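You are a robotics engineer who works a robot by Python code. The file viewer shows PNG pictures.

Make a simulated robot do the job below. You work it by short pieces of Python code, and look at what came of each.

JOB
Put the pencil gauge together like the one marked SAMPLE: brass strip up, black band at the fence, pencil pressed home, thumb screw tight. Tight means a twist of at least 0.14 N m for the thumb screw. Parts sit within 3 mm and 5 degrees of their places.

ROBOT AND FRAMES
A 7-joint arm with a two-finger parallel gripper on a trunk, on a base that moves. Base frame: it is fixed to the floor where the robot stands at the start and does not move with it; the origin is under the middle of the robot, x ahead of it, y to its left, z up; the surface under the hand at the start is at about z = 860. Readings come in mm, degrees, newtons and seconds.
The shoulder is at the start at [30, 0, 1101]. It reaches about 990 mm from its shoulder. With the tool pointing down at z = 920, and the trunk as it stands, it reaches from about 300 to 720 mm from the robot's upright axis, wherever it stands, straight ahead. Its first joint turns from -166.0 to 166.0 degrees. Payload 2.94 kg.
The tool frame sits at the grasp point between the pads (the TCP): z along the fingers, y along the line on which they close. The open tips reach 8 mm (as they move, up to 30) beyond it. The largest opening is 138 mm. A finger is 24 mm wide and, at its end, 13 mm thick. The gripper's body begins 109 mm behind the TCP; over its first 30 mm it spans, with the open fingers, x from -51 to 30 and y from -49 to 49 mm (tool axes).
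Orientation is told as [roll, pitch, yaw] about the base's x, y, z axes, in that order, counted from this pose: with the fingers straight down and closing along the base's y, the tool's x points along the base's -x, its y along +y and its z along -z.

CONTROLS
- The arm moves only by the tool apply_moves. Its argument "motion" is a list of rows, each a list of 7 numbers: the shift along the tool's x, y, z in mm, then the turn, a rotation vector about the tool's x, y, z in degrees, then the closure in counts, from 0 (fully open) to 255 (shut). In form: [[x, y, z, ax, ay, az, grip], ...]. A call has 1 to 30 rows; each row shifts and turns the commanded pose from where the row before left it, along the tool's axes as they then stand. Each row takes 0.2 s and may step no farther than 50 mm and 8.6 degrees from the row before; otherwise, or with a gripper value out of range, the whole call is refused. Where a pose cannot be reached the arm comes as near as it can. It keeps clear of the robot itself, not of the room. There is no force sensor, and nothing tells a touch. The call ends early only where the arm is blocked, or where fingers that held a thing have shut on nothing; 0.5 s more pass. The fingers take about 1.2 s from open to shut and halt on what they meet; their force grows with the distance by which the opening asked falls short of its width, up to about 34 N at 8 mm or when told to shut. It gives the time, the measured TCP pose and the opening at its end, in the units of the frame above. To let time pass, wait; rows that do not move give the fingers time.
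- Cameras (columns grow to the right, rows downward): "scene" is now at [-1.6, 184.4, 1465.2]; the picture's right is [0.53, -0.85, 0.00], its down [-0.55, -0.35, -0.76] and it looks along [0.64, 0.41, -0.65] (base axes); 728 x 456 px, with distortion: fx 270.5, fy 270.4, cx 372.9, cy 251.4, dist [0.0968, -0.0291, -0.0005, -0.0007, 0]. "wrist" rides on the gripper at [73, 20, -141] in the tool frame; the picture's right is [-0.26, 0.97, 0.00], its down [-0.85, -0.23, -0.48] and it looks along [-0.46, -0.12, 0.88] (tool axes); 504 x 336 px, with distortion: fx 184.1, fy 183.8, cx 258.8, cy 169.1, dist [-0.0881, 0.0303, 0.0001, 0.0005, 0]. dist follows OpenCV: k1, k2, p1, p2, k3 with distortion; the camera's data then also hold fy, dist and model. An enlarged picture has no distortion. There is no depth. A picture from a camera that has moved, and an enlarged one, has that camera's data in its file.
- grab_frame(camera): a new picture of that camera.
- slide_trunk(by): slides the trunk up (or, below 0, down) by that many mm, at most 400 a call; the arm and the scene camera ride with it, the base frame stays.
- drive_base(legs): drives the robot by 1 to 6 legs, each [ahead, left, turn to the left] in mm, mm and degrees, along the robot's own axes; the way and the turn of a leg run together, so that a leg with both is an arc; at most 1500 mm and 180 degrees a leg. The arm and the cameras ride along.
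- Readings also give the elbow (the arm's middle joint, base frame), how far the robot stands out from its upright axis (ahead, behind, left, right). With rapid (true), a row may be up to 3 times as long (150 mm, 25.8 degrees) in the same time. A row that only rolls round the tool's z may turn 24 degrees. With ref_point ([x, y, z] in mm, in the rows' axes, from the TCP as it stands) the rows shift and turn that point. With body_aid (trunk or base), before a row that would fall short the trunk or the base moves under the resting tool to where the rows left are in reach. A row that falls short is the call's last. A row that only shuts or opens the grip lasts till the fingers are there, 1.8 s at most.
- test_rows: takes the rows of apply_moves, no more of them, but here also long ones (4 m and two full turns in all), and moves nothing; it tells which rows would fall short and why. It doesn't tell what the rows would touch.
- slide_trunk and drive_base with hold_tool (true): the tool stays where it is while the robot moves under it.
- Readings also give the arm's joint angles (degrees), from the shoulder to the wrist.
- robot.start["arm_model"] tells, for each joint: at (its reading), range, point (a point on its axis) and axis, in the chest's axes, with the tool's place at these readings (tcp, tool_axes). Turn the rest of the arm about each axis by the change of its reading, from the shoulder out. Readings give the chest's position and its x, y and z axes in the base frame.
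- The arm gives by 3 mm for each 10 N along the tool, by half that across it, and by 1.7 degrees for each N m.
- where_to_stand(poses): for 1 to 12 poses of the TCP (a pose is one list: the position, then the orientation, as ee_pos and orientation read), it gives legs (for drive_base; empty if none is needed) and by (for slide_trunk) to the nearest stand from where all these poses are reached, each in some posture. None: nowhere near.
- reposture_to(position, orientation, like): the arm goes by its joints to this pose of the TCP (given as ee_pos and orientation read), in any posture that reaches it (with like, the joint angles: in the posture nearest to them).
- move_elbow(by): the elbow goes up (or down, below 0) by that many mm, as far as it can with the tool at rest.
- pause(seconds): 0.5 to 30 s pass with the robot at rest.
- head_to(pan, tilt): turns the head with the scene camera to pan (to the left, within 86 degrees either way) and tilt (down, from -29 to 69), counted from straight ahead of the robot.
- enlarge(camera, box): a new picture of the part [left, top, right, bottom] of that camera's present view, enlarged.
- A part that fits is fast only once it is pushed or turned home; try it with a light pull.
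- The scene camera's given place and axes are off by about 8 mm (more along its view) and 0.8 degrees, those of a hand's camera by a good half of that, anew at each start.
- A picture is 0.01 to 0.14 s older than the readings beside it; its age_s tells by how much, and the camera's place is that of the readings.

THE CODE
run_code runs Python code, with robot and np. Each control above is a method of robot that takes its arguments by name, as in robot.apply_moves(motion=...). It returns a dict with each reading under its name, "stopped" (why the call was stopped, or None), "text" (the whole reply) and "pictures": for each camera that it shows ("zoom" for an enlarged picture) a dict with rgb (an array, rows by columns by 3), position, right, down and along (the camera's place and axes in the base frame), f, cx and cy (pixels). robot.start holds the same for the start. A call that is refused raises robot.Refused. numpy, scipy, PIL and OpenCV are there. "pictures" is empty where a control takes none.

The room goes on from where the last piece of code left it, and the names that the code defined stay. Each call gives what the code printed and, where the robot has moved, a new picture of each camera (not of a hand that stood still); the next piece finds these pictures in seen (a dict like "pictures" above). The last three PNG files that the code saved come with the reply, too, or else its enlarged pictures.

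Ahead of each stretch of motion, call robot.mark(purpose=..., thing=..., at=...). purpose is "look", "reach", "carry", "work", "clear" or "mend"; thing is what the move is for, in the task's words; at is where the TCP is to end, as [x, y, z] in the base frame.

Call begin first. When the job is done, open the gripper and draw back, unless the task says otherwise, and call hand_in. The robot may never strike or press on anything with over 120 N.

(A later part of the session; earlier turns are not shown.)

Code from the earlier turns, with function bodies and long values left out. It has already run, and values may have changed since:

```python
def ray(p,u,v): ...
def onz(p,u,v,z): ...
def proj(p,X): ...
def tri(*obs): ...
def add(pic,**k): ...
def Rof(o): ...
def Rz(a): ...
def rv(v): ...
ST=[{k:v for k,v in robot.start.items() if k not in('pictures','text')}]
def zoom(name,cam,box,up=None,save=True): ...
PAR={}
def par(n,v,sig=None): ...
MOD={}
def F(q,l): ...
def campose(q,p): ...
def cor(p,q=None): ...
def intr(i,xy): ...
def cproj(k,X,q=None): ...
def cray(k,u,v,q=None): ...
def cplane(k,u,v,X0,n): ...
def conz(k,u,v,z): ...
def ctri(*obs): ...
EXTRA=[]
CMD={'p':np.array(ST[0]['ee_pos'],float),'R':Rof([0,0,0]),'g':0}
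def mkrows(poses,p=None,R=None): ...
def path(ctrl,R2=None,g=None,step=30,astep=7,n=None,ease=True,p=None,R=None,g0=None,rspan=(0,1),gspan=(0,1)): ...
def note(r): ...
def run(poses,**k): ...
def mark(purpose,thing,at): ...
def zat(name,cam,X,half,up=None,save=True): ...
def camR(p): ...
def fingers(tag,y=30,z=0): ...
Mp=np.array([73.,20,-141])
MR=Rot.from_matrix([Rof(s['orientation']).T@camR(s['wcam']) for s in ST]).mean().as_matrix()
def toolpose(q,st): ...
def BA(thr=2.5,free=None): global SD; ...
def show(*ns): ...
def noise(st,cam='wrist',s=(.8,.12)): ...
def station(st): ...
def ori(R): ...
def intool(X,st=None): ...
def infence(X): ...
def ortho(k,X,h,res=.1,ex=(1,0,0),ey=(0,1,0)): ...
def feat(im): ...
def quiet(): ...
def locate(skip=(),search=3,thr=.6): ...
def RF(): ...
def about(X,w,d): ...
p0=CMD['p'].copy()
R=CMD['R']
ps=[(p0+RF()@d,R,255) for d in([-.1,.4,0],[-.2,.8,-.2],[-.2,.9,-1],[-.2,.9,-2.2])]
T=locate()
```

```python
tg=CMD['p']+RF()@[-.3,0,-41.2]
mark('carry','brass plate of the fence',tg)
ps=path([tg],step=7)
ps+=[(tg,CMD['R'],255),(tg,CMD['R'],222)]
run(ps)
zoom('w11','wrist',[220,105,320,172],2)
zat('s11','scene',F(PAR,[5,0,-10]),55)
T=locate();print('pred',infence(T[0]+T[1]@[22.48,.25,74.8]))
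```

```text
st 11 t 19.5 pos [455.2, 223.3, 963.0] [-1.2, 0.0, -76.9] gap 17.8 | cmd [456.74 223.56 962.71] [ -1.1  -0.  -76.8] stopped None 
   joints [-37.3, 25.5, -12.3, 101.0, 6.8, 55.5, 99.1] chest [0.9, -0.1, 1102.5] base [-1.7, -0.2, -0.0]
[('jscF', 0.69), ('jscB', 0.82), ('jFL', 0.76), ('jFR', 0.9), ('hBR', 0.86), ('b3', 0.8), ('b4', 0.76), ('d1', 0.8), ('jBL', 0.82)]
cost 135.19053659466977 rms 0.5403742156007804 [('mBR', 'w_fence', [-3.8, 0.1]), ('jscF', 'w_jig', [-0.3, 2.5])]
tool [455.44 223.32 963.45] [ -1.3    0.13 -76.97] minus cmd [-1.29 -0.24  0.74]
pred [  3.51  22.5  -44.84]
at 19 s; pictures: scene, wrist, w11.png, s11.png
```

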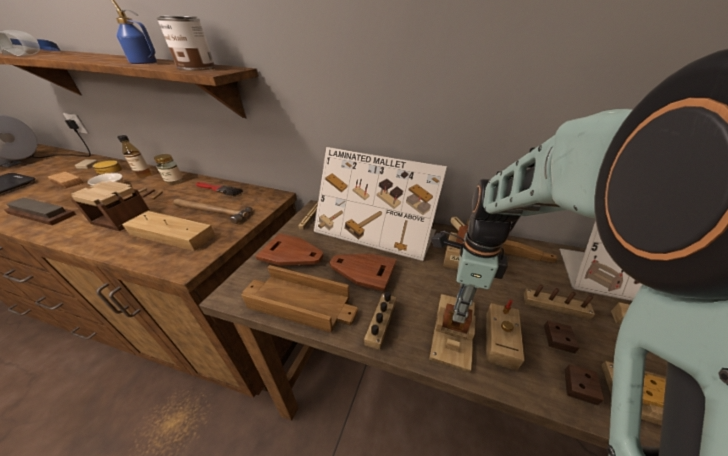

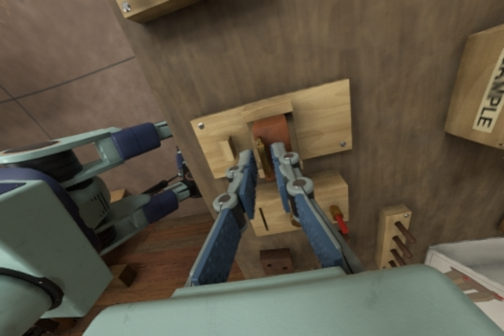

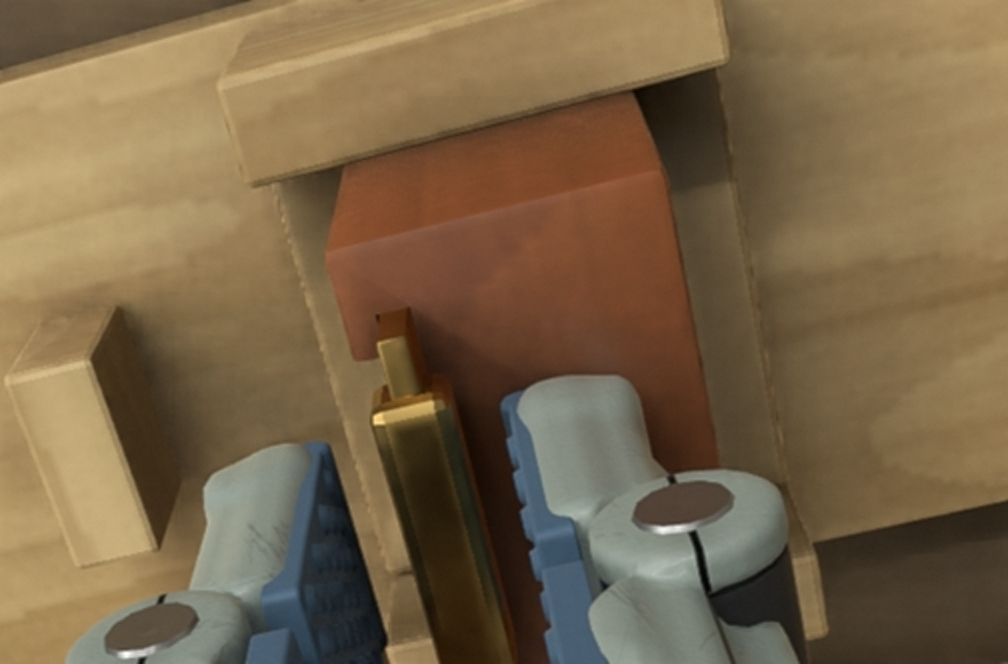

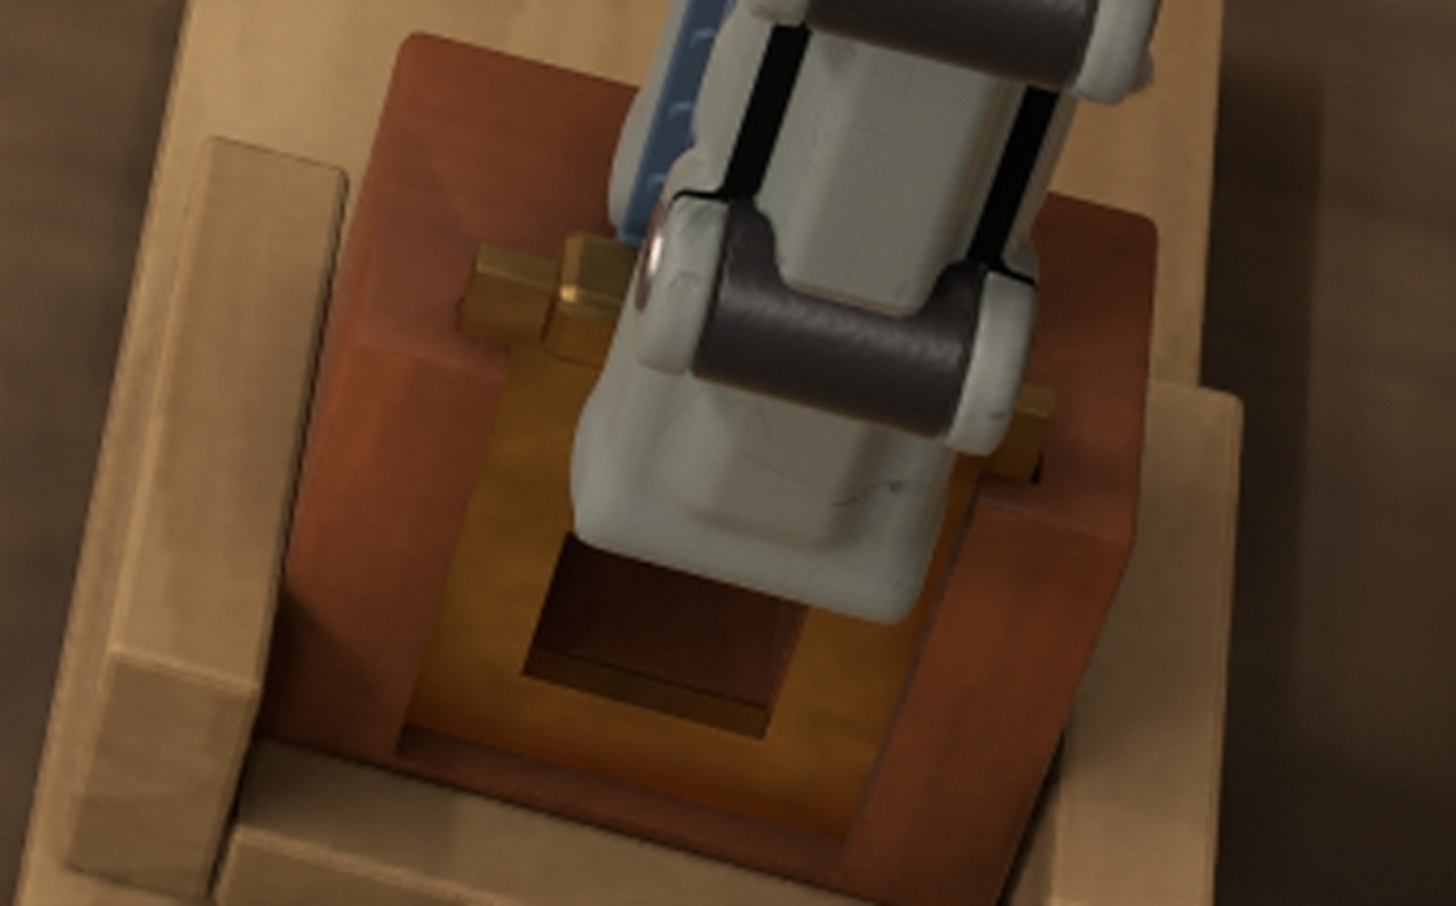

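```python
nx=RF()[:,0]
print('window bottom',infence(cplane('s11',523,674,F(PAR,[3.7,0,0]),nx)),infence(cplane('s11',766,739,F(PAR,[3.7,0,0]),nx)))
print('rest',[infence(PAR[n]) for n in('rFL','rBR')],'table',PAR['jFRb'])
zt=PAR['jFRb'][2]
A=conz('s_card',346,641,zt+2);B=conz('s_card',1089,840,zt+2);e=(B-A)/np.linalg.norm(B-A)
print('card',A,B,cplane('s_card',435,80,A,e),cplane('s_card',1243,210,B,e))
print('leg',[conz('s_floor',*uv,0) for uv in[(775,708),(720,683),(808,637)]],'cab',conz('s_floor',600,575,0))
print('table',[conz('s_floor',*uv,zt) for uv in[(291,101),(1456,470)]])
for uv in [(466,688),(565,703),(645,466),(745,480),(551,644),(905,195)]: print(conz('s_beam',*uv,zt+17.3))
zoom('w11_base','wrist',[0,80,230,260])
zoom('s11_shelf','scene',[120,20,360,220])
```

```text
window bottom [  3.7   10.2  -40.42] [  3.7   -9.19 -40.41]
rest [array([-48.94,  13.76, -39.84]), array([-37.61, -13.7 , -40.17])] table [379.85 159.73 860.28]
card [605.02 816.82 862.28] [671.03 398.12 862.28] [ 753.99  840.3  1123.47] [ 814.32  420.71 1125.35]
leg [array([238.48, 773.45,   0.  ]), array([227.09, 830.68,   0.  ]), array([298.65, 790.42,   0.  ])] cab [234.34 998.78   0.  ]
table [array([179.17, 843.85, 860.28]), array([319.5 , 250.93, 860.28])]
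[586.2  872.27 877.58]
[591.71 855.26 877.58]
[653.64 894.27 877.58]
[659.54 876.38 877.58]
[603.47 869.41 877.58]
[750.16 917.84 877.58]
at 19 s; pictures: w11_base.png, s11_shelf.png
```

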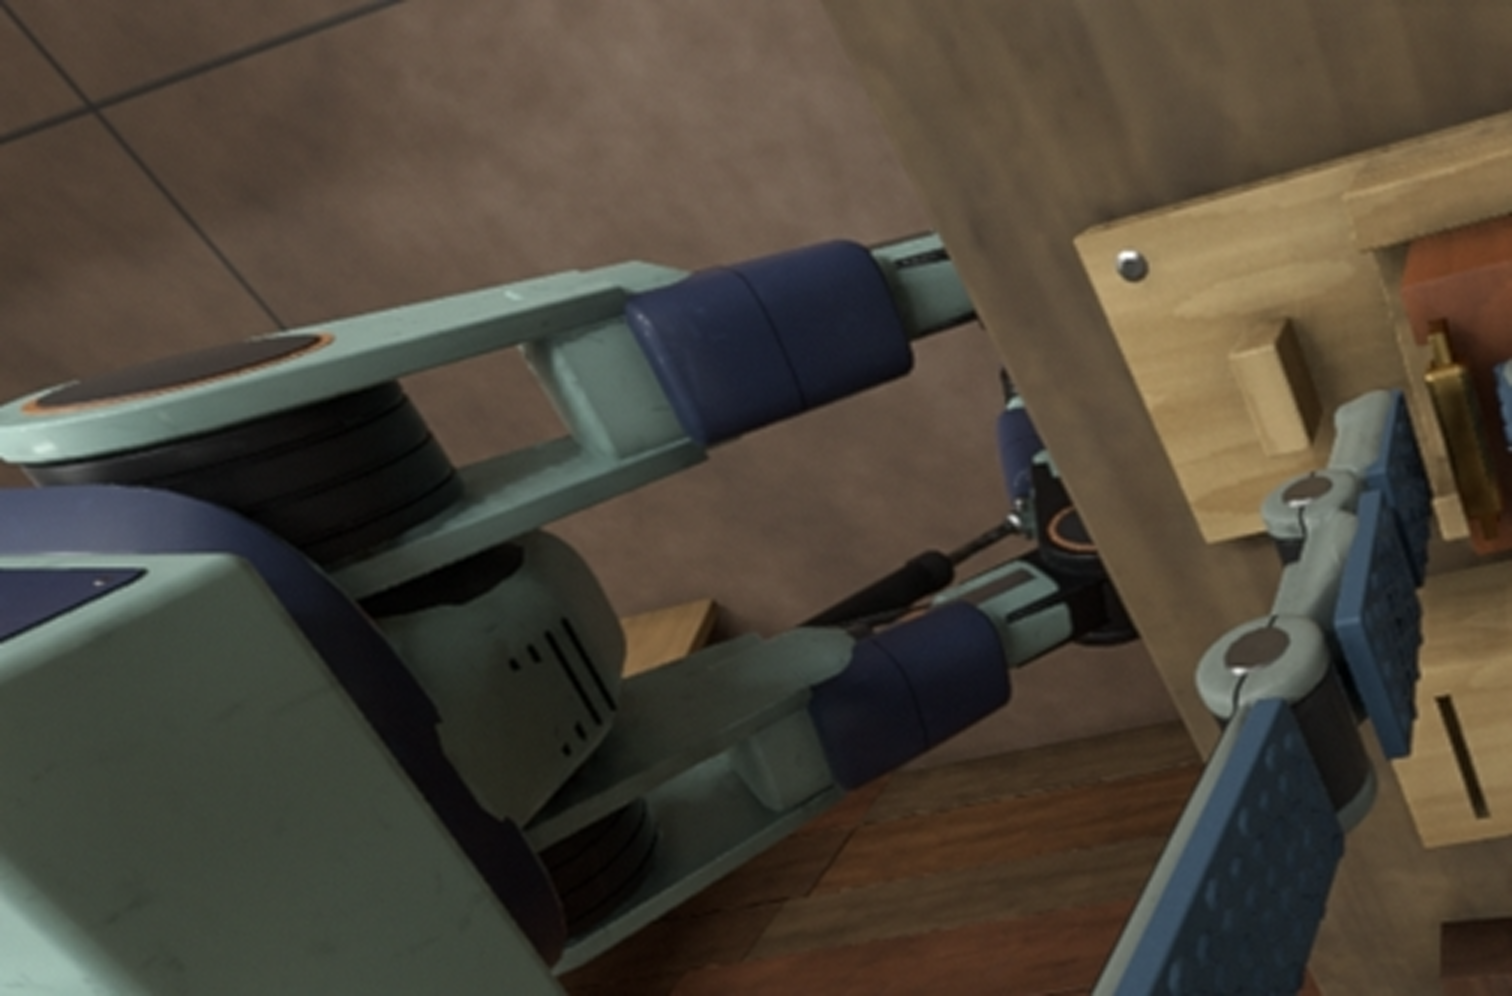

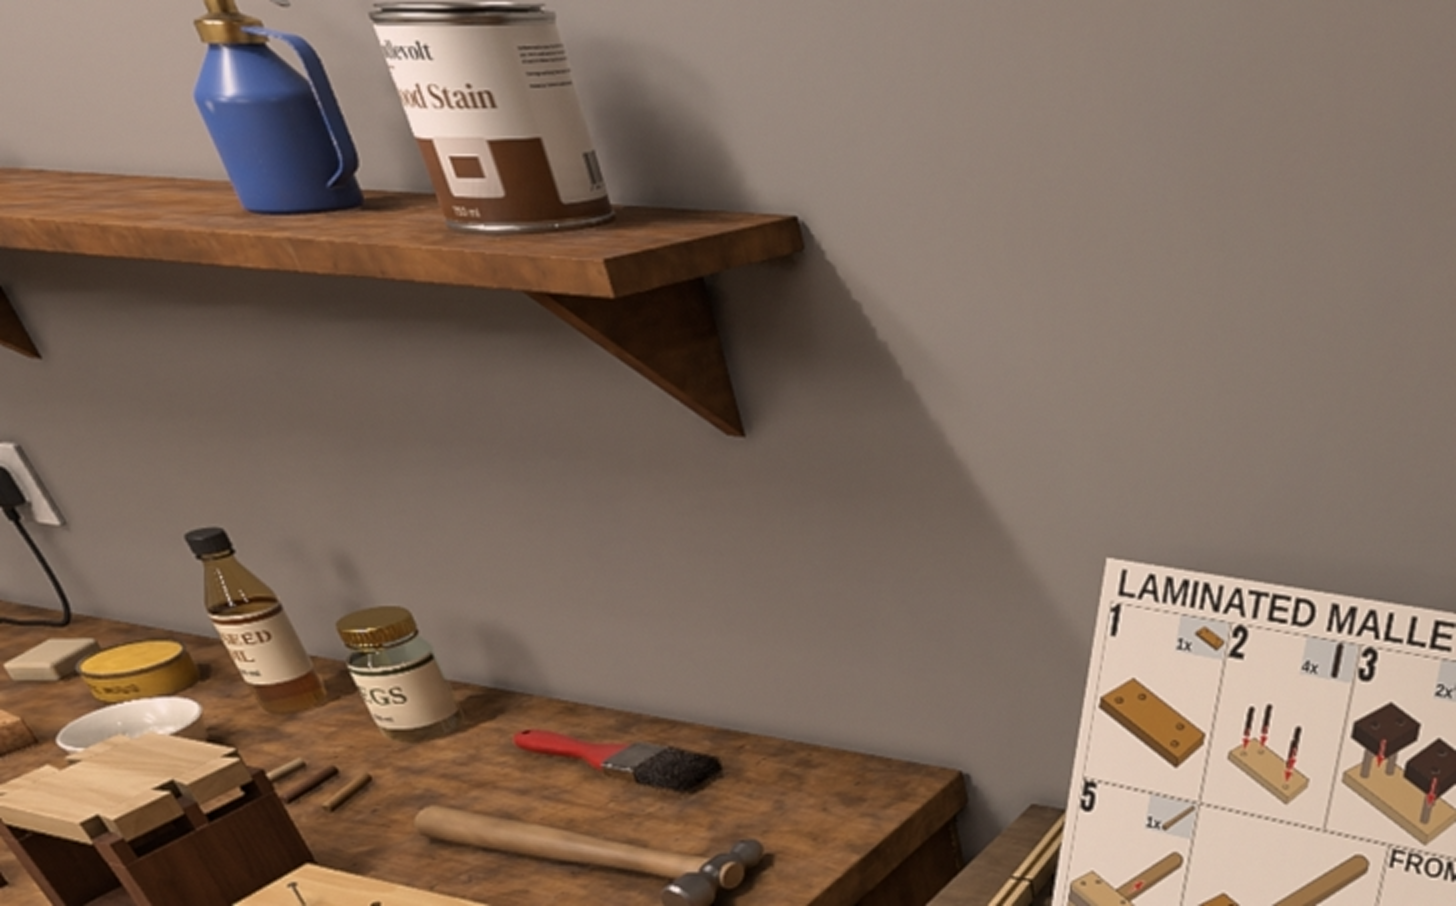

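```python
PIT=-12
print(Rof([0,PIT,17.6])[:,2])
poses=[[624,875,892,0,PIT,17.6],[600,868,960,0,PIT,17.6],[305,188,927,0,PIT,13.2],[420,215,927,0,PIT,13.2],[551,132,945,0,0,0],[551,132,1010,0,0,0],[503,121,936,0,0,0],[474,228,990,0,0,0],[396,210,1000,0,0,0]]
print(robot.where_to_stand(poses=poses)['text'])
for y in(100,130,160): print(cplane('w11_base',245,555,[0,y,0],np.array([0,1.,0])),cplane('w11_base',640,300,[0,y,0],np.array([0,1.,0])),cplane('w11_base',330,340,[0,y+30,0],np.array([0,1.,0])))
print(cplane('s11_shelf',797,217,[790,990,0],nx))
print('wheel',conz('w_left',130,140,60),conz('w_left',200,100,60))
```

```text
[ 0.2   0.06 -0.98]
legs: [[225.0, 450.0, 0.0]]
by: -200.0
[-65.01 100.   774.94] [-181.64  100.    406.15] [-222.38  130.    580.42]
[ 12.69 130.   823.84] [-86.57 130.   509.98] [-103.54  160.    671.92]
[ 90.39 160.   872.75] [  8.5  160.   613.81] [ 15.29 190.   763.42]
[ 760.88 1113.89 1321.07]
wheel [123.78 163.21  60.  ] [111.26 236.85  60.  ]
at 19 s; pictures: scene, wrist
```

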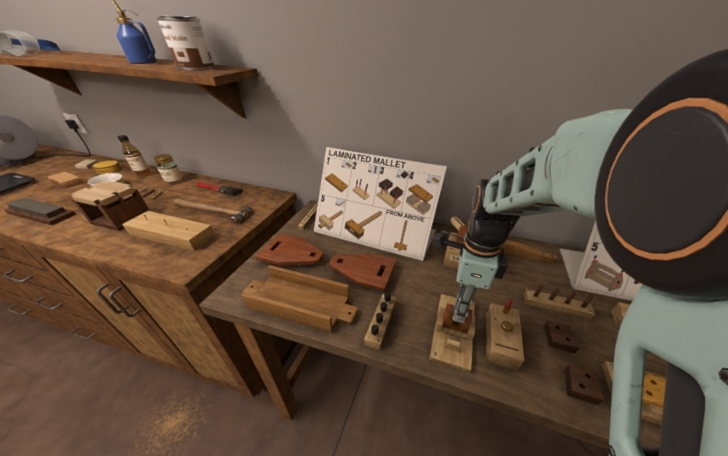

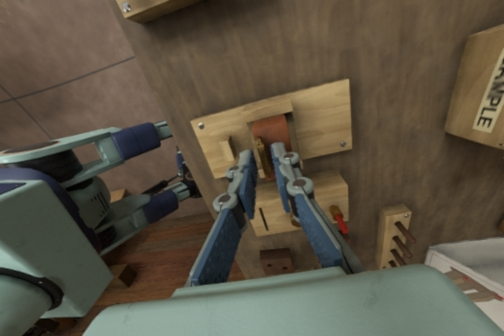

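```python
def test(ps): return robot.test_rows(motion=mkrows(ps))['text']
for b in([-25,505],[-40,540]):
    print(b)
    for q in poses:
        p=np.array(q[:3],float)-[*b,0]
        print('  ',q,test([(CMD['p']+[0,0,50],Rof([0,0,-20]),222),(p,Rof(q[3:]),222)])[:330])
```

```text
[-25, 505]
   [624, 875, 892, 0, -12, 17.6] every row is in reach
   [600, 868, 960, 0, -12, 17.6] every row is in reach
   [305, 188, 927, 0, -12, 13.2] every row is in reach
   [420, 215, 927, 0, -12, 13.2] every row is in reach
   [551, 132, 945, 0, 0, 0] every row is in reach
   [551, 132, 1010, 0, 0, 0] every row is in reach
   [503, 121, 936, 0, 0, 0] every row is in reach
   [474, 228, 990, 0, 0, 0] every row is in reach
   [396, 210, 1000, 0, 0, 0] every row is in reach
[-40, 540]
   [624, 875, 892, 0, -12, 17.6] every row is in reach
   [600, 868, 960, 0, -12, 17.6] every row is in reach
   [305, 188, 927, 0, -12, 13.2] every row is in reach
   [420, 215, 927, 0, -12, 13.2] every row is in reach
   [551, 132, 945, 0, 0, 0] every row is in reach
   [551, 132, 1010, 0, 0, 0] would fall short: row 2 (row 2: the arm is stretched; short by 4.0 mm and 0.0 degrees; the last pose is in reach with the trunk moved by 50.0 mm; with body_aid the robot looks for a place from which the rows are in reach)
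   [503, 121, 936, 0, 0, 0] every row is in reach
   [474, 228, 990, 0, 0, 0] every row is in reach
   [396, 210, 1000, 0, 0, 0] every row is in reach
at 19 s; pictures: scene, wrist
```

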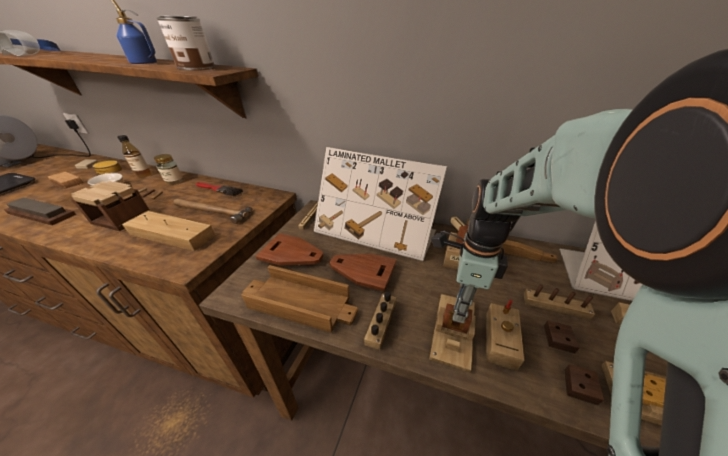

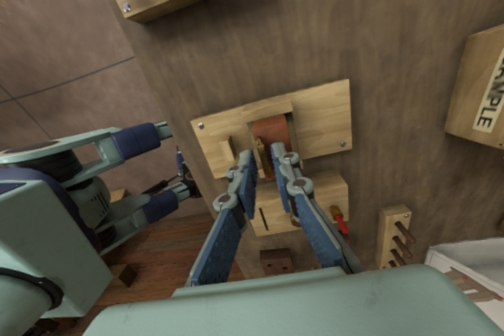

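```python
p0=CMD['p'].copy();R=CMD['R']
a=[(p0+[0,0,7],R,222),(p0+[0,0,20],R,222)]
tg=np.array([505,275,1020.])
ps=a+path([p0+[0,0,55],tg],Rof([0,-5,-25]),190,p=a[-1][0],step=25,astep=8)
mark('clear','brass plate of the fence',tg)
run(ps)
zoom('w12_sample','wrist',[330,120,504,280],save=False)
zat('s12','scene',F(PAR,[5,0,-10]),55)
mark('reach','beam with the brass strip',tg+[-20,500,0])
r=robot.drive_base(legs=[[-20,500,0]])
print(r['text'])
CMD['p']=CMD['p']+[-20,500,0]
note(r);
```

```text
st 12 t 22.1 pos [506.0, 275.2, 1021.0] [-0.1, -4.9, -24.9] gap 34.6 | cmd [ 505.  275. 1020.] [ -0.  -5. -25.] stopped None 
   joints [-34.4, 28.6, -3.2, 85.4, -3.0, 63.5, 58.0] chest [0.7, -0.2, 1102.5] base [-1.7, -0.2, -0.0]
clock: 26.9
ee_pos: [489.9, 759.9, 1018.9]
orientation: [-0.2, -4.9, -25.6]
finger_gap: 34.6
joint angles: [-34.4, 28.6, -3.2, 85.4, -2.9, 63.5, 58.0]
elbow: [181.6, 602.7, 1401.0]
trunk travel left (down, up): [-322.0, 132.0]
robot x, y, heading: [-17.0, 490.9, -0.2]
stands out: [548.0, 283.0, 352.0, 283.0]
chest position: [-17.5, 488.9, 1101.6]
chest axes: [[1.0, -0.0093, 0.0], [0.0093, 1.0, 0.0002], [0.0, -0.0002, 1.0]]
head pan, tilt: [32.2, 40.5]
st 13 t 26.9 pos [489.9, 759.9, 1018.9] [-0.2, -4.9, -25.6] gap 34.6 | cmd [ 485.  775. 1020.] [ -0.  -5. -25.] stopped None 
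   joints [-34.4, 28.6, -3.2, 85.4, -2.9, 63.5, 58.0] chest [-17.5, 488.9, 1101.6] base [-17.0, 490.9, -0.2]
at 27 s; pictures: scene, wrist, s12.png
```

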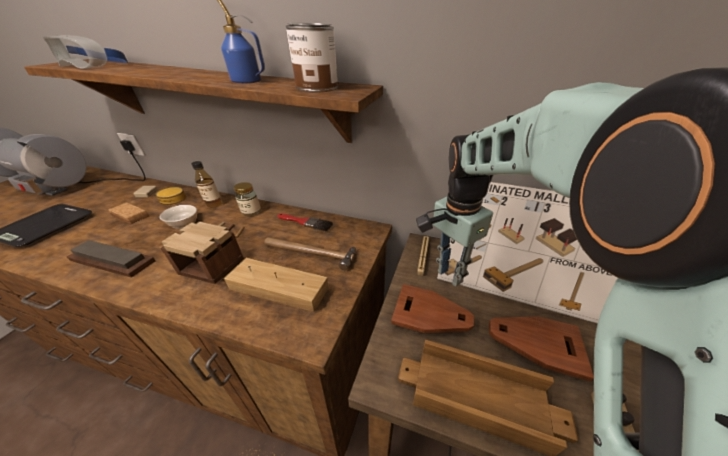

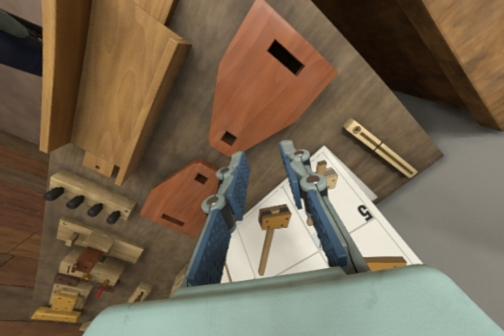

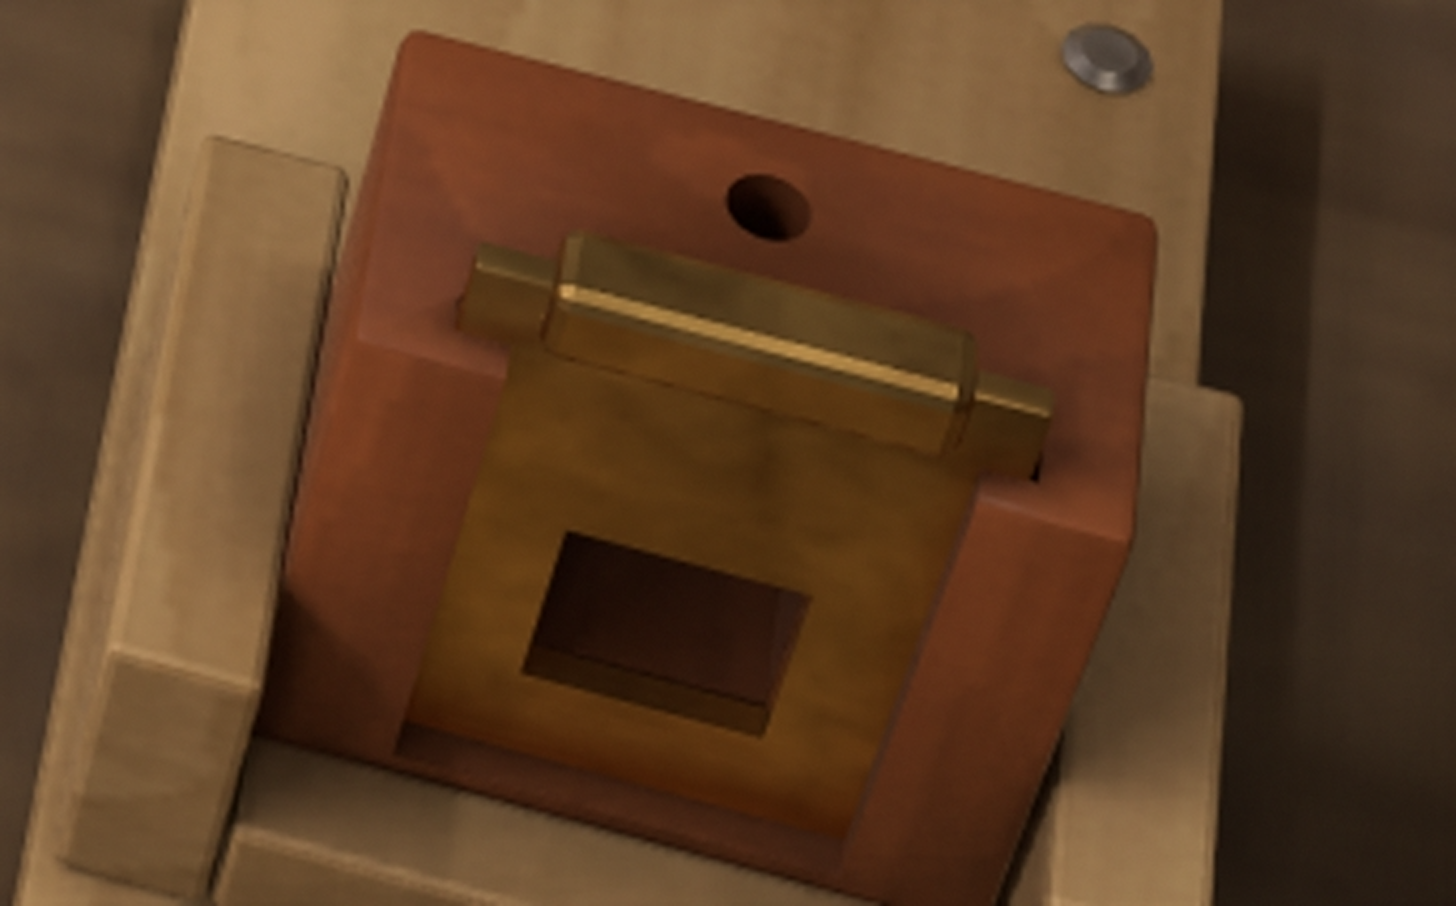

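```python
zoom('w13_beam','wrist',[315,108,435,188])
zoom('s13_beam','scene',[395,228,465,282])
zoom('w13_left','wrist',[35,150,235,290])
```

```text
at 27 s; pictures: w13_beam.png, s13_beam.png, w13_left.png
```

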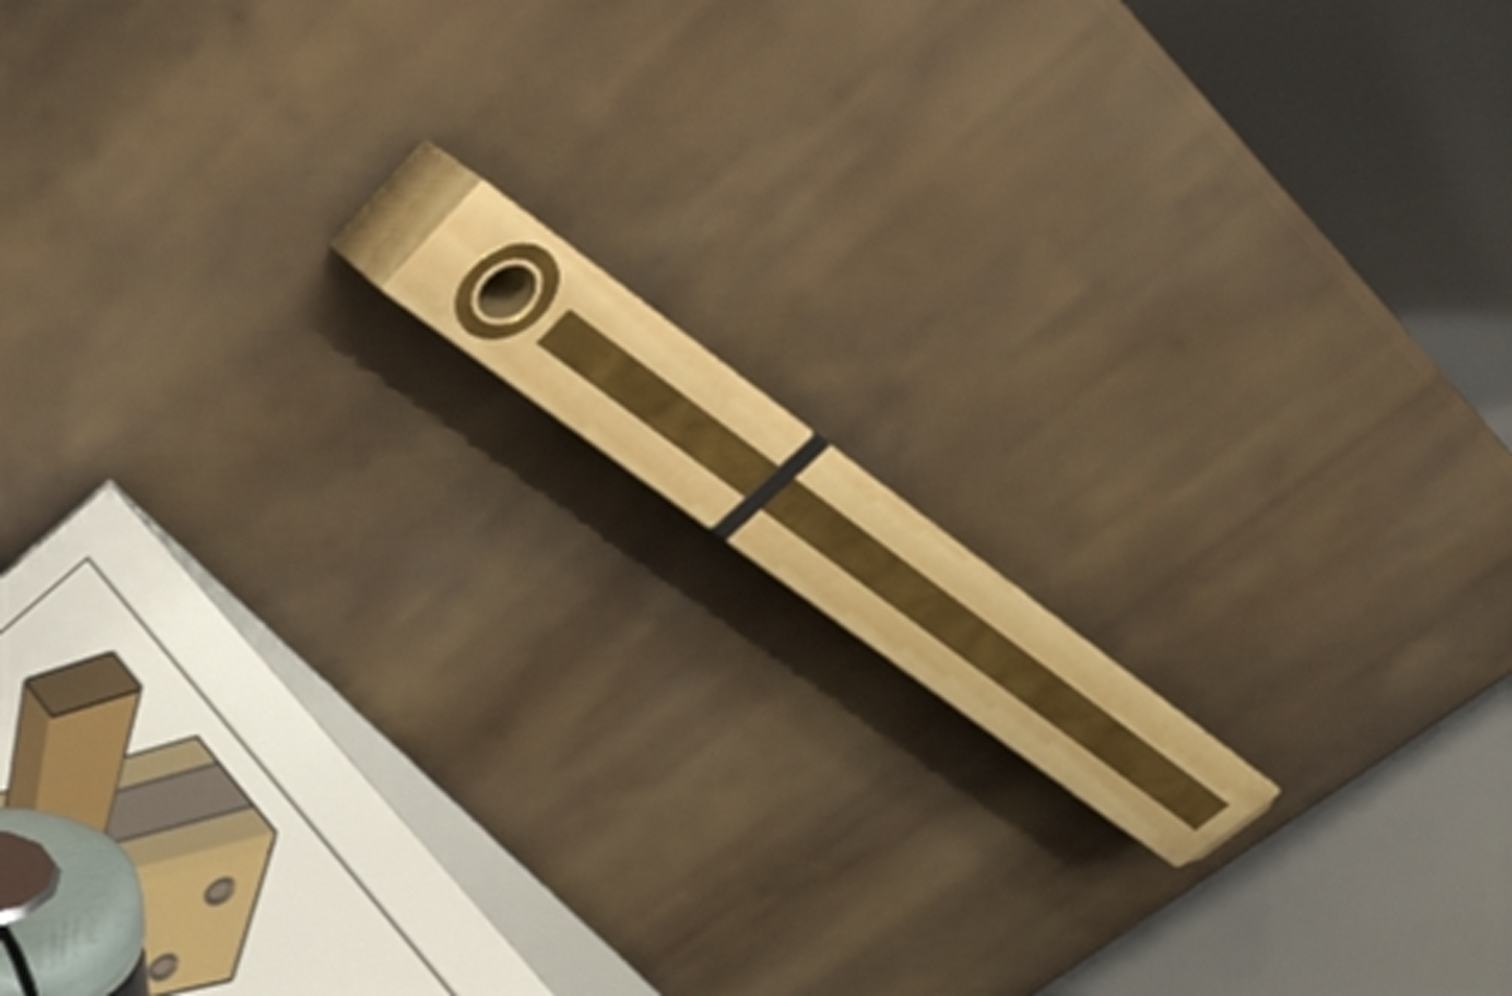

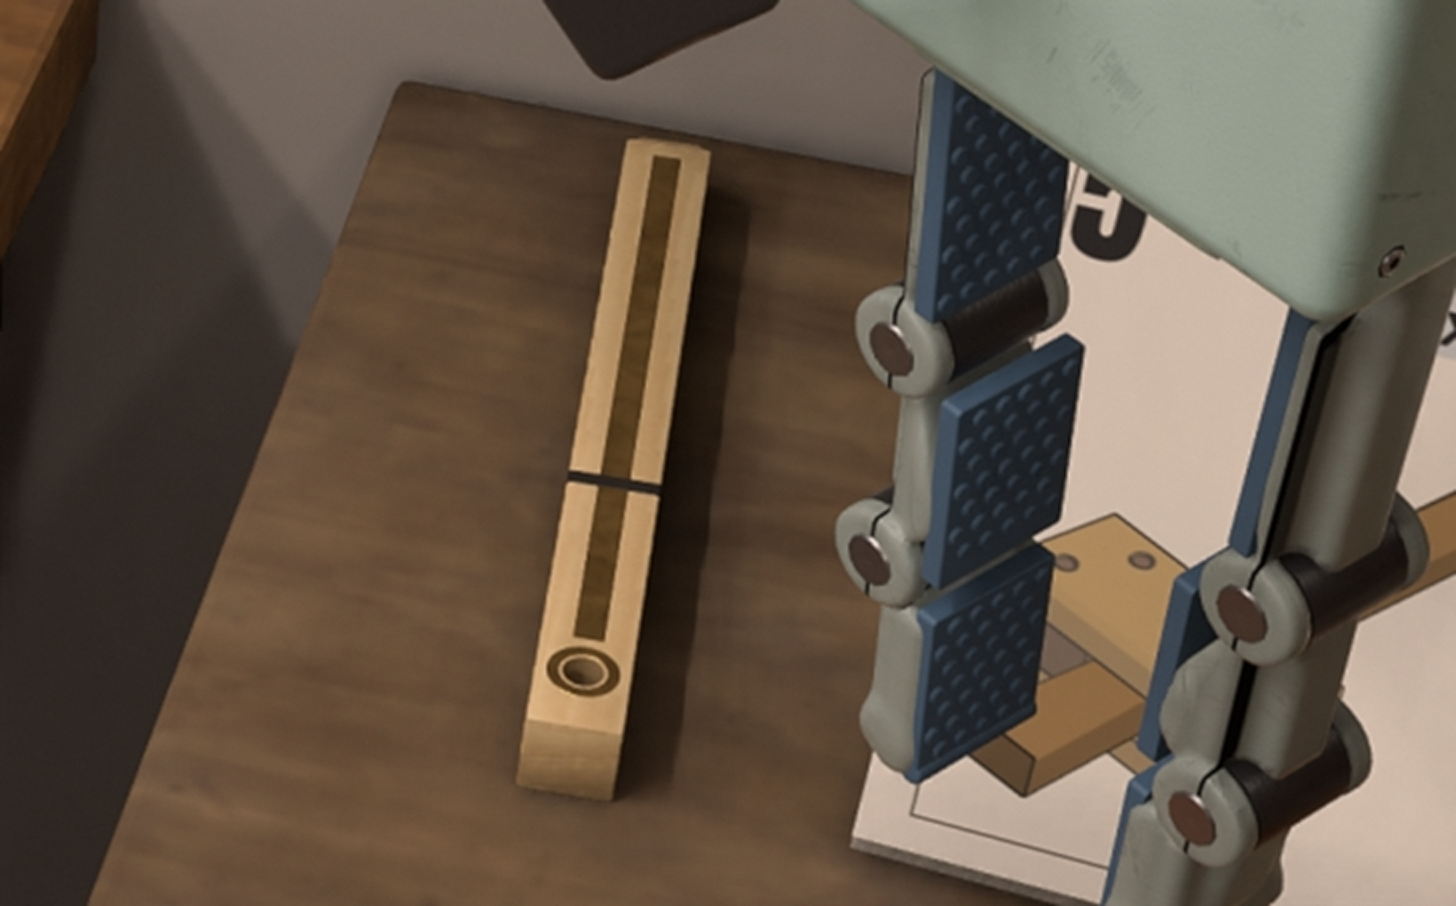

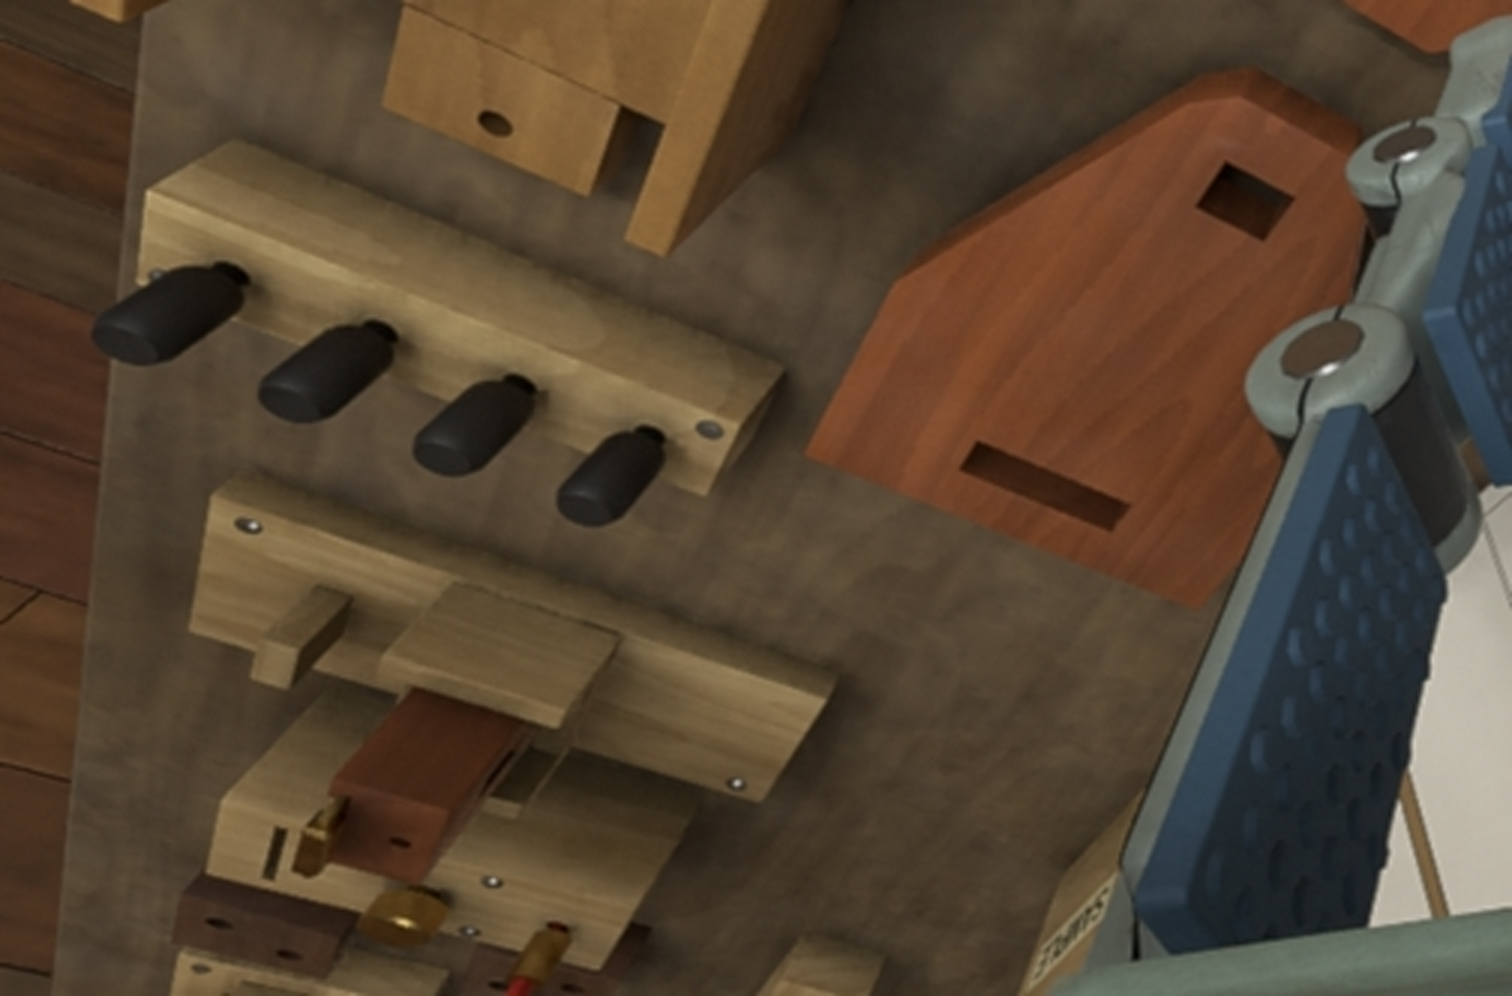

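```python
par('odo',[0]*6,[5,5,1,.1,.1,.5]);C13=np.array([0,490,1000.])
def fix(q,st,cam,o,R):
    k=f'n{cam}{st}'
    if k in q: o=o+q[k][:3];R=rv(q[k][3:])@R
    if st>=13: Q=rv(q['odo'][3:]);o=C13+Q@(o-C13)+q['odo'][:3];R=Q@R
    return o,R
def campose(q,p):
    R=camR(p);o=np.array(p['position'],float);c=q[p['cam']]
    return fix(q,p['st'],p['cam'],o+R@c[:3],R@rv(c[3:]))
def toolpose(q,st):
    w=ST[st]['wcam'];o,R=fix(q,st,'wrist',np.array(w['position'],float),camR(w));R=R@MR.T;return o-R@Mp,R
def station(st):
    noise(st);EXTRA.append(lambda q:(toolpose(q,st)[0]-fix(q,st,'none',np.array(ST[st]['ee_pos']),np.eye(3))[0])/.8)
par('beam',[589,863,878,17.6]);par('bd',[8.8,17.4,15,69,72,25,178,3,182])
def bl(d): return dict(bTL=[0,d[0],0],bTR=[0,-d[0],0],bBL=[0,d[0],-d[1]],bBR=[0,-d[0],-d[1]],bH=[d[2],0,0],b0L=[d[3],d[0],0],b0R=[d[3],-d[0],0],b1L=[d[4],d[0],0],b1R=[d[4],-d[0],0],s0L=[d[5],d[7],0],s0R=[d[5],-d[7],0],s1L=[d[6],d[7],0],s1R=[d[6],-d[7],0],cL=[d[8],d[0],0],cR=[d[8],-d[0],0])
for n in bl(PAR['bd']): MOD[n]=lambda q,T,n=n:q['beam'][:3]+Rz(q['beam'][3])@bl(q['bd'])[n]
add('w13_beam',bTL=(484,180),bTR=(382,289),bBL=(427,140),bBR=(329,247),bH=(507,291),b0L=(814,432),b0R=(711,528),b1L=(831,444),b1R=(727,540),s0L=(570,309),s0R=(536,343),s1L=(1229,804),s1R=(1196,831),cL=(1281,790),cR=(1179,868))
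add('s13_beam',bTL=(527,719),bTR=(624,733),bBL=(516,786),bBR=(612,801),bH=(583,671),b0L=(567,481),b0R=(660,495),b1L=(569,470),b1R=(661,483),s0L=(574,636),s0R=(605,641),s1L=(653,155),s1R=(682,159),cL=(626,139),cR=(711,151),capML13=(891,349),capDL13=(868,560),capMR13=(1241,614),capDR13=(1191,820))
add('s_beam',bTL=(466,688),bTR=(565,703),bBL=(482,774),bBR=(580,788),bH=(551,644))
add('w13_left',t1=(495,123),e1=(978,441),e2=(959,470),e3=(1115,532),e4=(1131,505),jscF=(248,525),jscB=(736,783),hole=(401,842),hscL=(491,882),hscR=(468,931),b4=(216,923),b3=(288,955),capDR13=(1404,145),capMR13=(1321,349))
fingers('13',31,-7);station(13);noise(13,'scene',(.8,.1))
BA();show('wrist','scene','odo','nscene13','nwrist13','beam','bd','fence','fd','capD13')
T=toolpose(PAR,13);print(T[0],ori(T[1]))
print('card corner',conz('w13_beam',110,480,863))
for uv in[(523,674),(766,737),(568,530),(813,596)]: print(infence(cplane('s12',*uv,F(PAR,[3.7,0,0]),RF()[:,0])))
print(infence(conz('s12',768,207,PAR['fence'][2])))
```

```text
cost 145.25073238316307 rms 0.5247751050087562 [('mBR', 'w_fence', [-3.8, 0.1]), ('jscF', 'w_jig', [-0.3, 2.7])]
wrist [-4.92 -2.07 -0.1   0.02 -0.18 -0.62] [0.2  0.68 1.35 0.07 0.06 0.03]
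scene [ 4.86 -2.74 10.98  0.63  0.36  0.03] [0.94 1.34 1.8  0.1  0.1  0.06]
odo [-0.2  -2.53  0.39  0.09 -0.03  0.21] [1.   1.8  0.77 0.07 0.08 0.1 ]
nscene13 [ 0.01 -0.36  0.27  0.02  0.01 -0.06] [0.72 0.65 0.7  0.07 0.06 0.07]
nwrist13 [-0.27  1.1  -0.3   0.09 -0.05  0.06] [0.54 0.51 0.5  0.07 0.08 0.08]
beam [587.13 862.53 878.51  17.59] [0.95 1.8  1.72 0.1 ]
bd [  8.95  17.48  14.83  68.67  72.3   24.14 180.54   2.94 185.08] [0.06 0.21 0.23 0.35 0.36 0.22 0.84 0.08 0.86]
fence [450.62 222.23 933.36  13.26] [0.26 0.35 1.45 0.08]
fd [ 29.53  33.09  23.67   3.24   6.7   22.32   9.19 -20.82 -38.9 ] [0.12 0.25 0.18 0.18 0.18 0.05 0.05 0.14 0.18]
capD13 [12.96 31.21 -6.91] [0.3  0.15 1.47]
[ 488.95  758.32 1020.31] [ -0.02  -4.88 -25.56]
card corner [600.82 811.79 863.  ]
[  3.7   10.19 -40.51]
[  3.7   -9.15 -40.24]
[  3.7   10.2  -21.14]
[  3.7   -9.01 -21.32]
[23.5   0.53  0.  ]
at 27 s; pictures: none, as the robot has not moved
```

```python
CMD.update(p=T[0].copy(),R=Rof(ori(T[1])))
def B(l): return PAR['beam'][:3]+Rz(PAR['beam'][3])@np.array(l,float)
Rg=Rof([0,PIT,PAR['beam'][3]]);pg=B([47,0,-13.5])-Rg[:,2]*28.7;print(pg)
tg=pg-Rg[:,2]*35
ps=path([[530,850,1020],pg-Rg[:,2]*100,tg],Rg,192,step=30,rspan=(0,.8))
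print(test(ps+[(pg,Rg,192)]))
mark('reach','beam with the brass strip',tg)
run(ps)
zoom('w14','wrist',[185,95,365,215])
zat('s14','scene',B([45,0,20]),80)
```

```text
[626.24 874.93 893.08]
every row is in reach
st 14 t 29.4 pos [619.4, 875.6, 926.3] [-0.2, -12.0, 17.3] gap 34.6 | cmd [619.3  872.73 927.32] [  0.   -12.    17.59] stopped None 
   joints [-31.7, 57.2, 5.8, 51.0, -9.6, 60.7, 20.4] chest [-17.5, 489.3, 1101.7] base [-17.0, 491.1, -0.2]
at 29 s; pictures: scene, wrist, w14.png, s14.png
```

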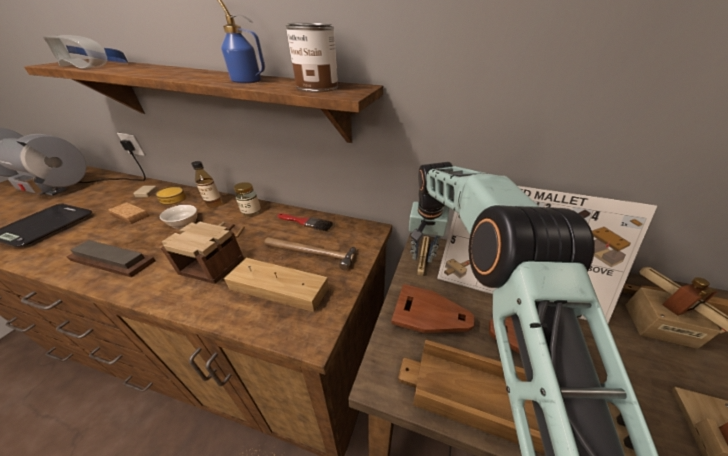

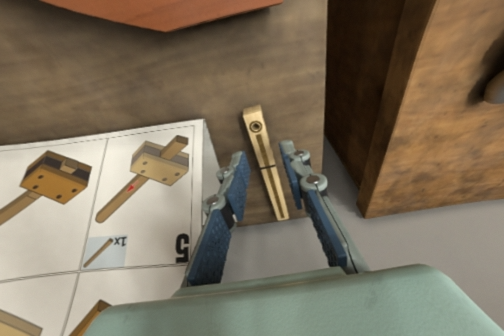

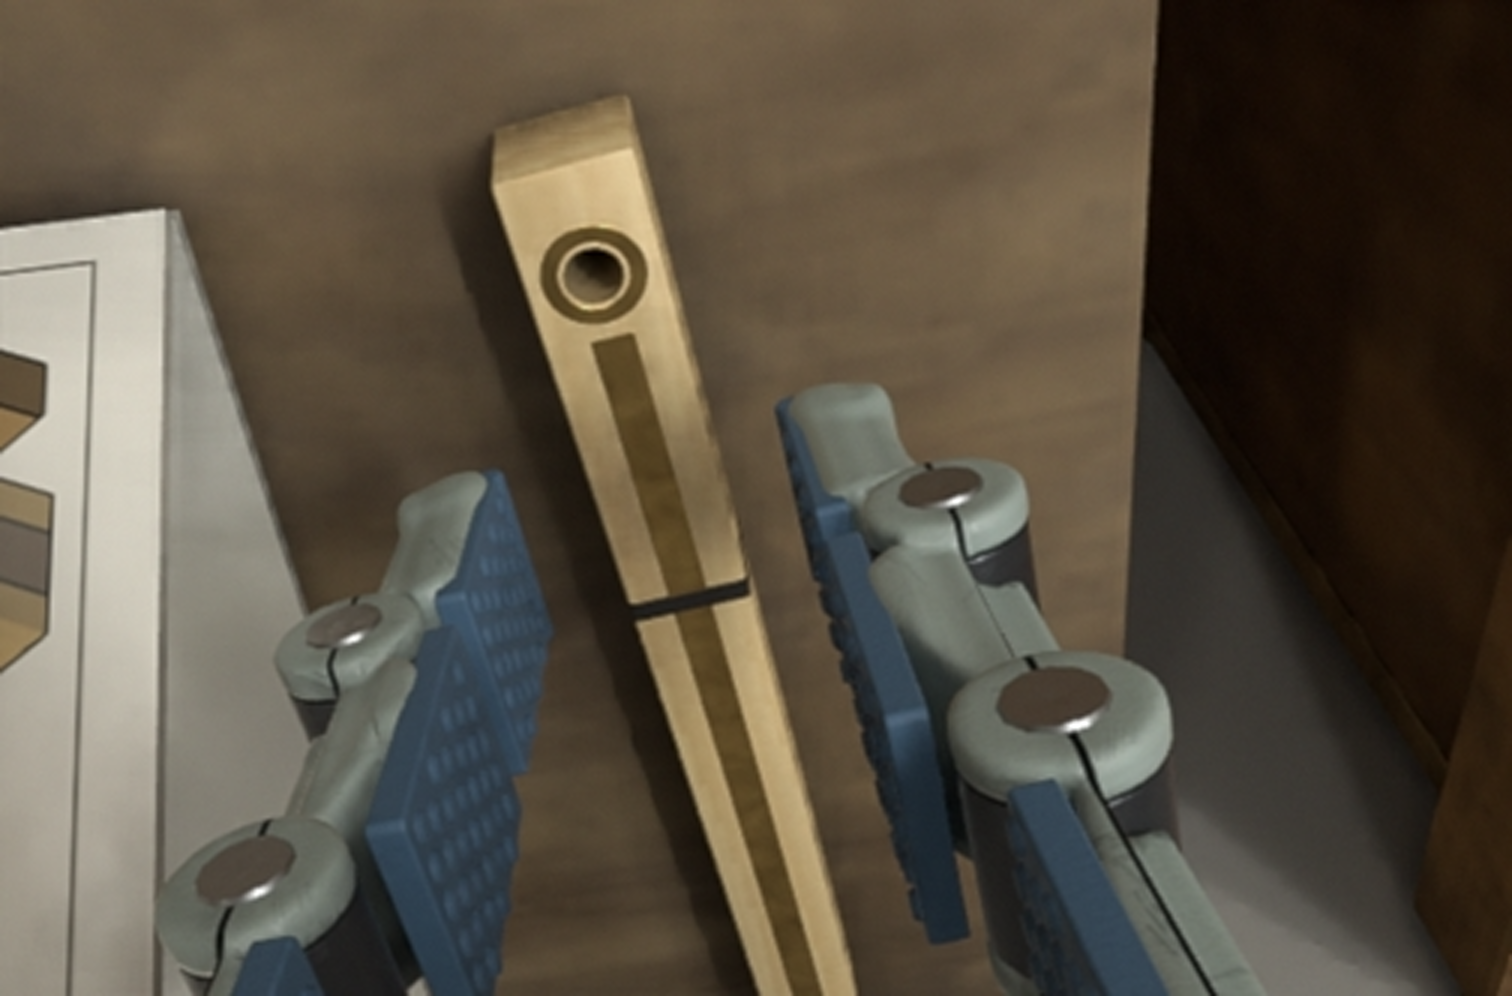

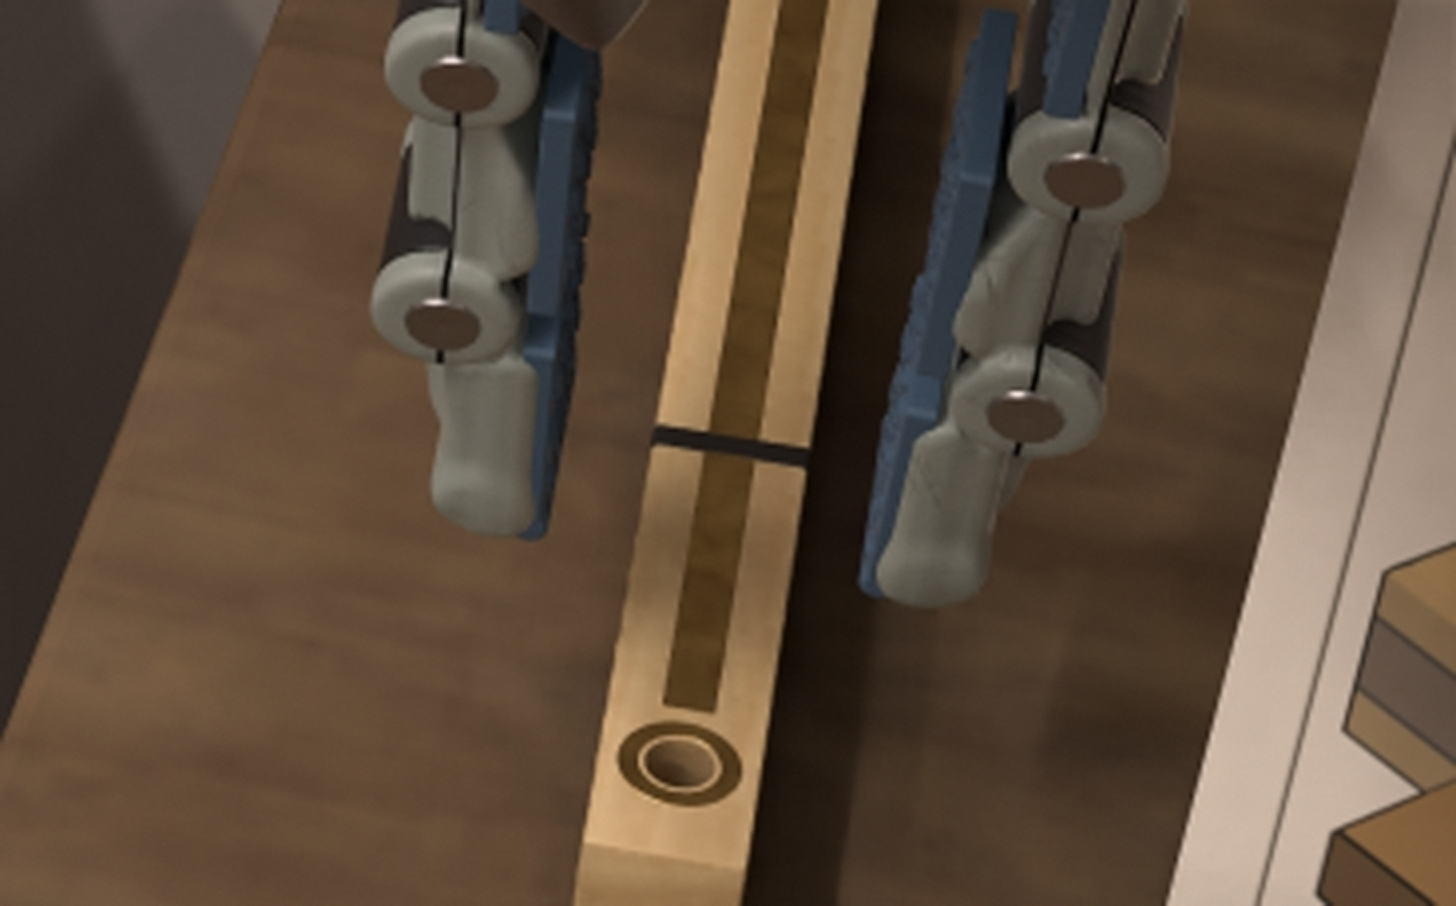

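```python
add('w14',bTL=(634,147),bTR=(491,188),bBL=(628,95),bBR=(494,131),bH=(594,275),b0L=(744,579),b0R=(631,605),b1L=(748,595),b1R=(637,621),s0L=(636,333),s0R=(590,344),capDL13=(941,486),capML13=(1054,700),capDR13=(343,626),capMR13=(245,872))
add('s14',bTL=(583,841),bTR=(746,867),bH=(680,764),b0L=(651,444),b0R=(806,468),b1L=(655,425),b1R=(809,449),s0L=(662,704),s0R=(716,713),capML13=(459,84),capDL13=(443,324),capMR13=(1085,180),capDR13=(1024,417))
station(14);noise(14,'scene',(.8,.1))
BA();show('wrist','odo','beam','bd','capD13')
T=toolpose(PAR,14);print(T[0],ori(T[1]))
Rg=Rof([0,PIT,PAR['beam'][3]]);pg=B([47,0,-13.5])-Rg[:,2]*28.7;print(pg,intool(pg))
zoom('s14_sample','scene',[630,255,728,340])
```

```text
cost 160.83592276345857 rms 0.5327822829096159 [('mBR', 'w_fence', [-3.7, 0.1]), ('jscF', 'w_jig', [-0.2, 2.7])]
wrist [-4.87 -2.07 -0.54 -0.01 -0.2  -0.62] [0.17 0.67 1.25 0.07 0.05 0.03]
odo [ 0.18 -2.67  0.2   0.09 -0.01  0.18] [0.87 1.71 0.73 0.07 0.07 0.09]
beam [587.01 862.58 879.11  17.58] [0.82 1.57 1.61 0.09]
bd [  8.92  17.46  14.75  68.55  72.04  24.1  180.16   2.99 184.68] [0.04 0.19 0.15 0.24 0.25 0.14 0.65 0.06 0.67]
capD13 [13.18 31.06 -7.54] [0.28 0.09 1.39]
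[618.84 873.83 927.84] [ -0.   -12.1   17.47]
[626.13 874.97 893.68] [ 0.03 -1.1  34.93]
at 29 s; pictures: s14_sample.png
```

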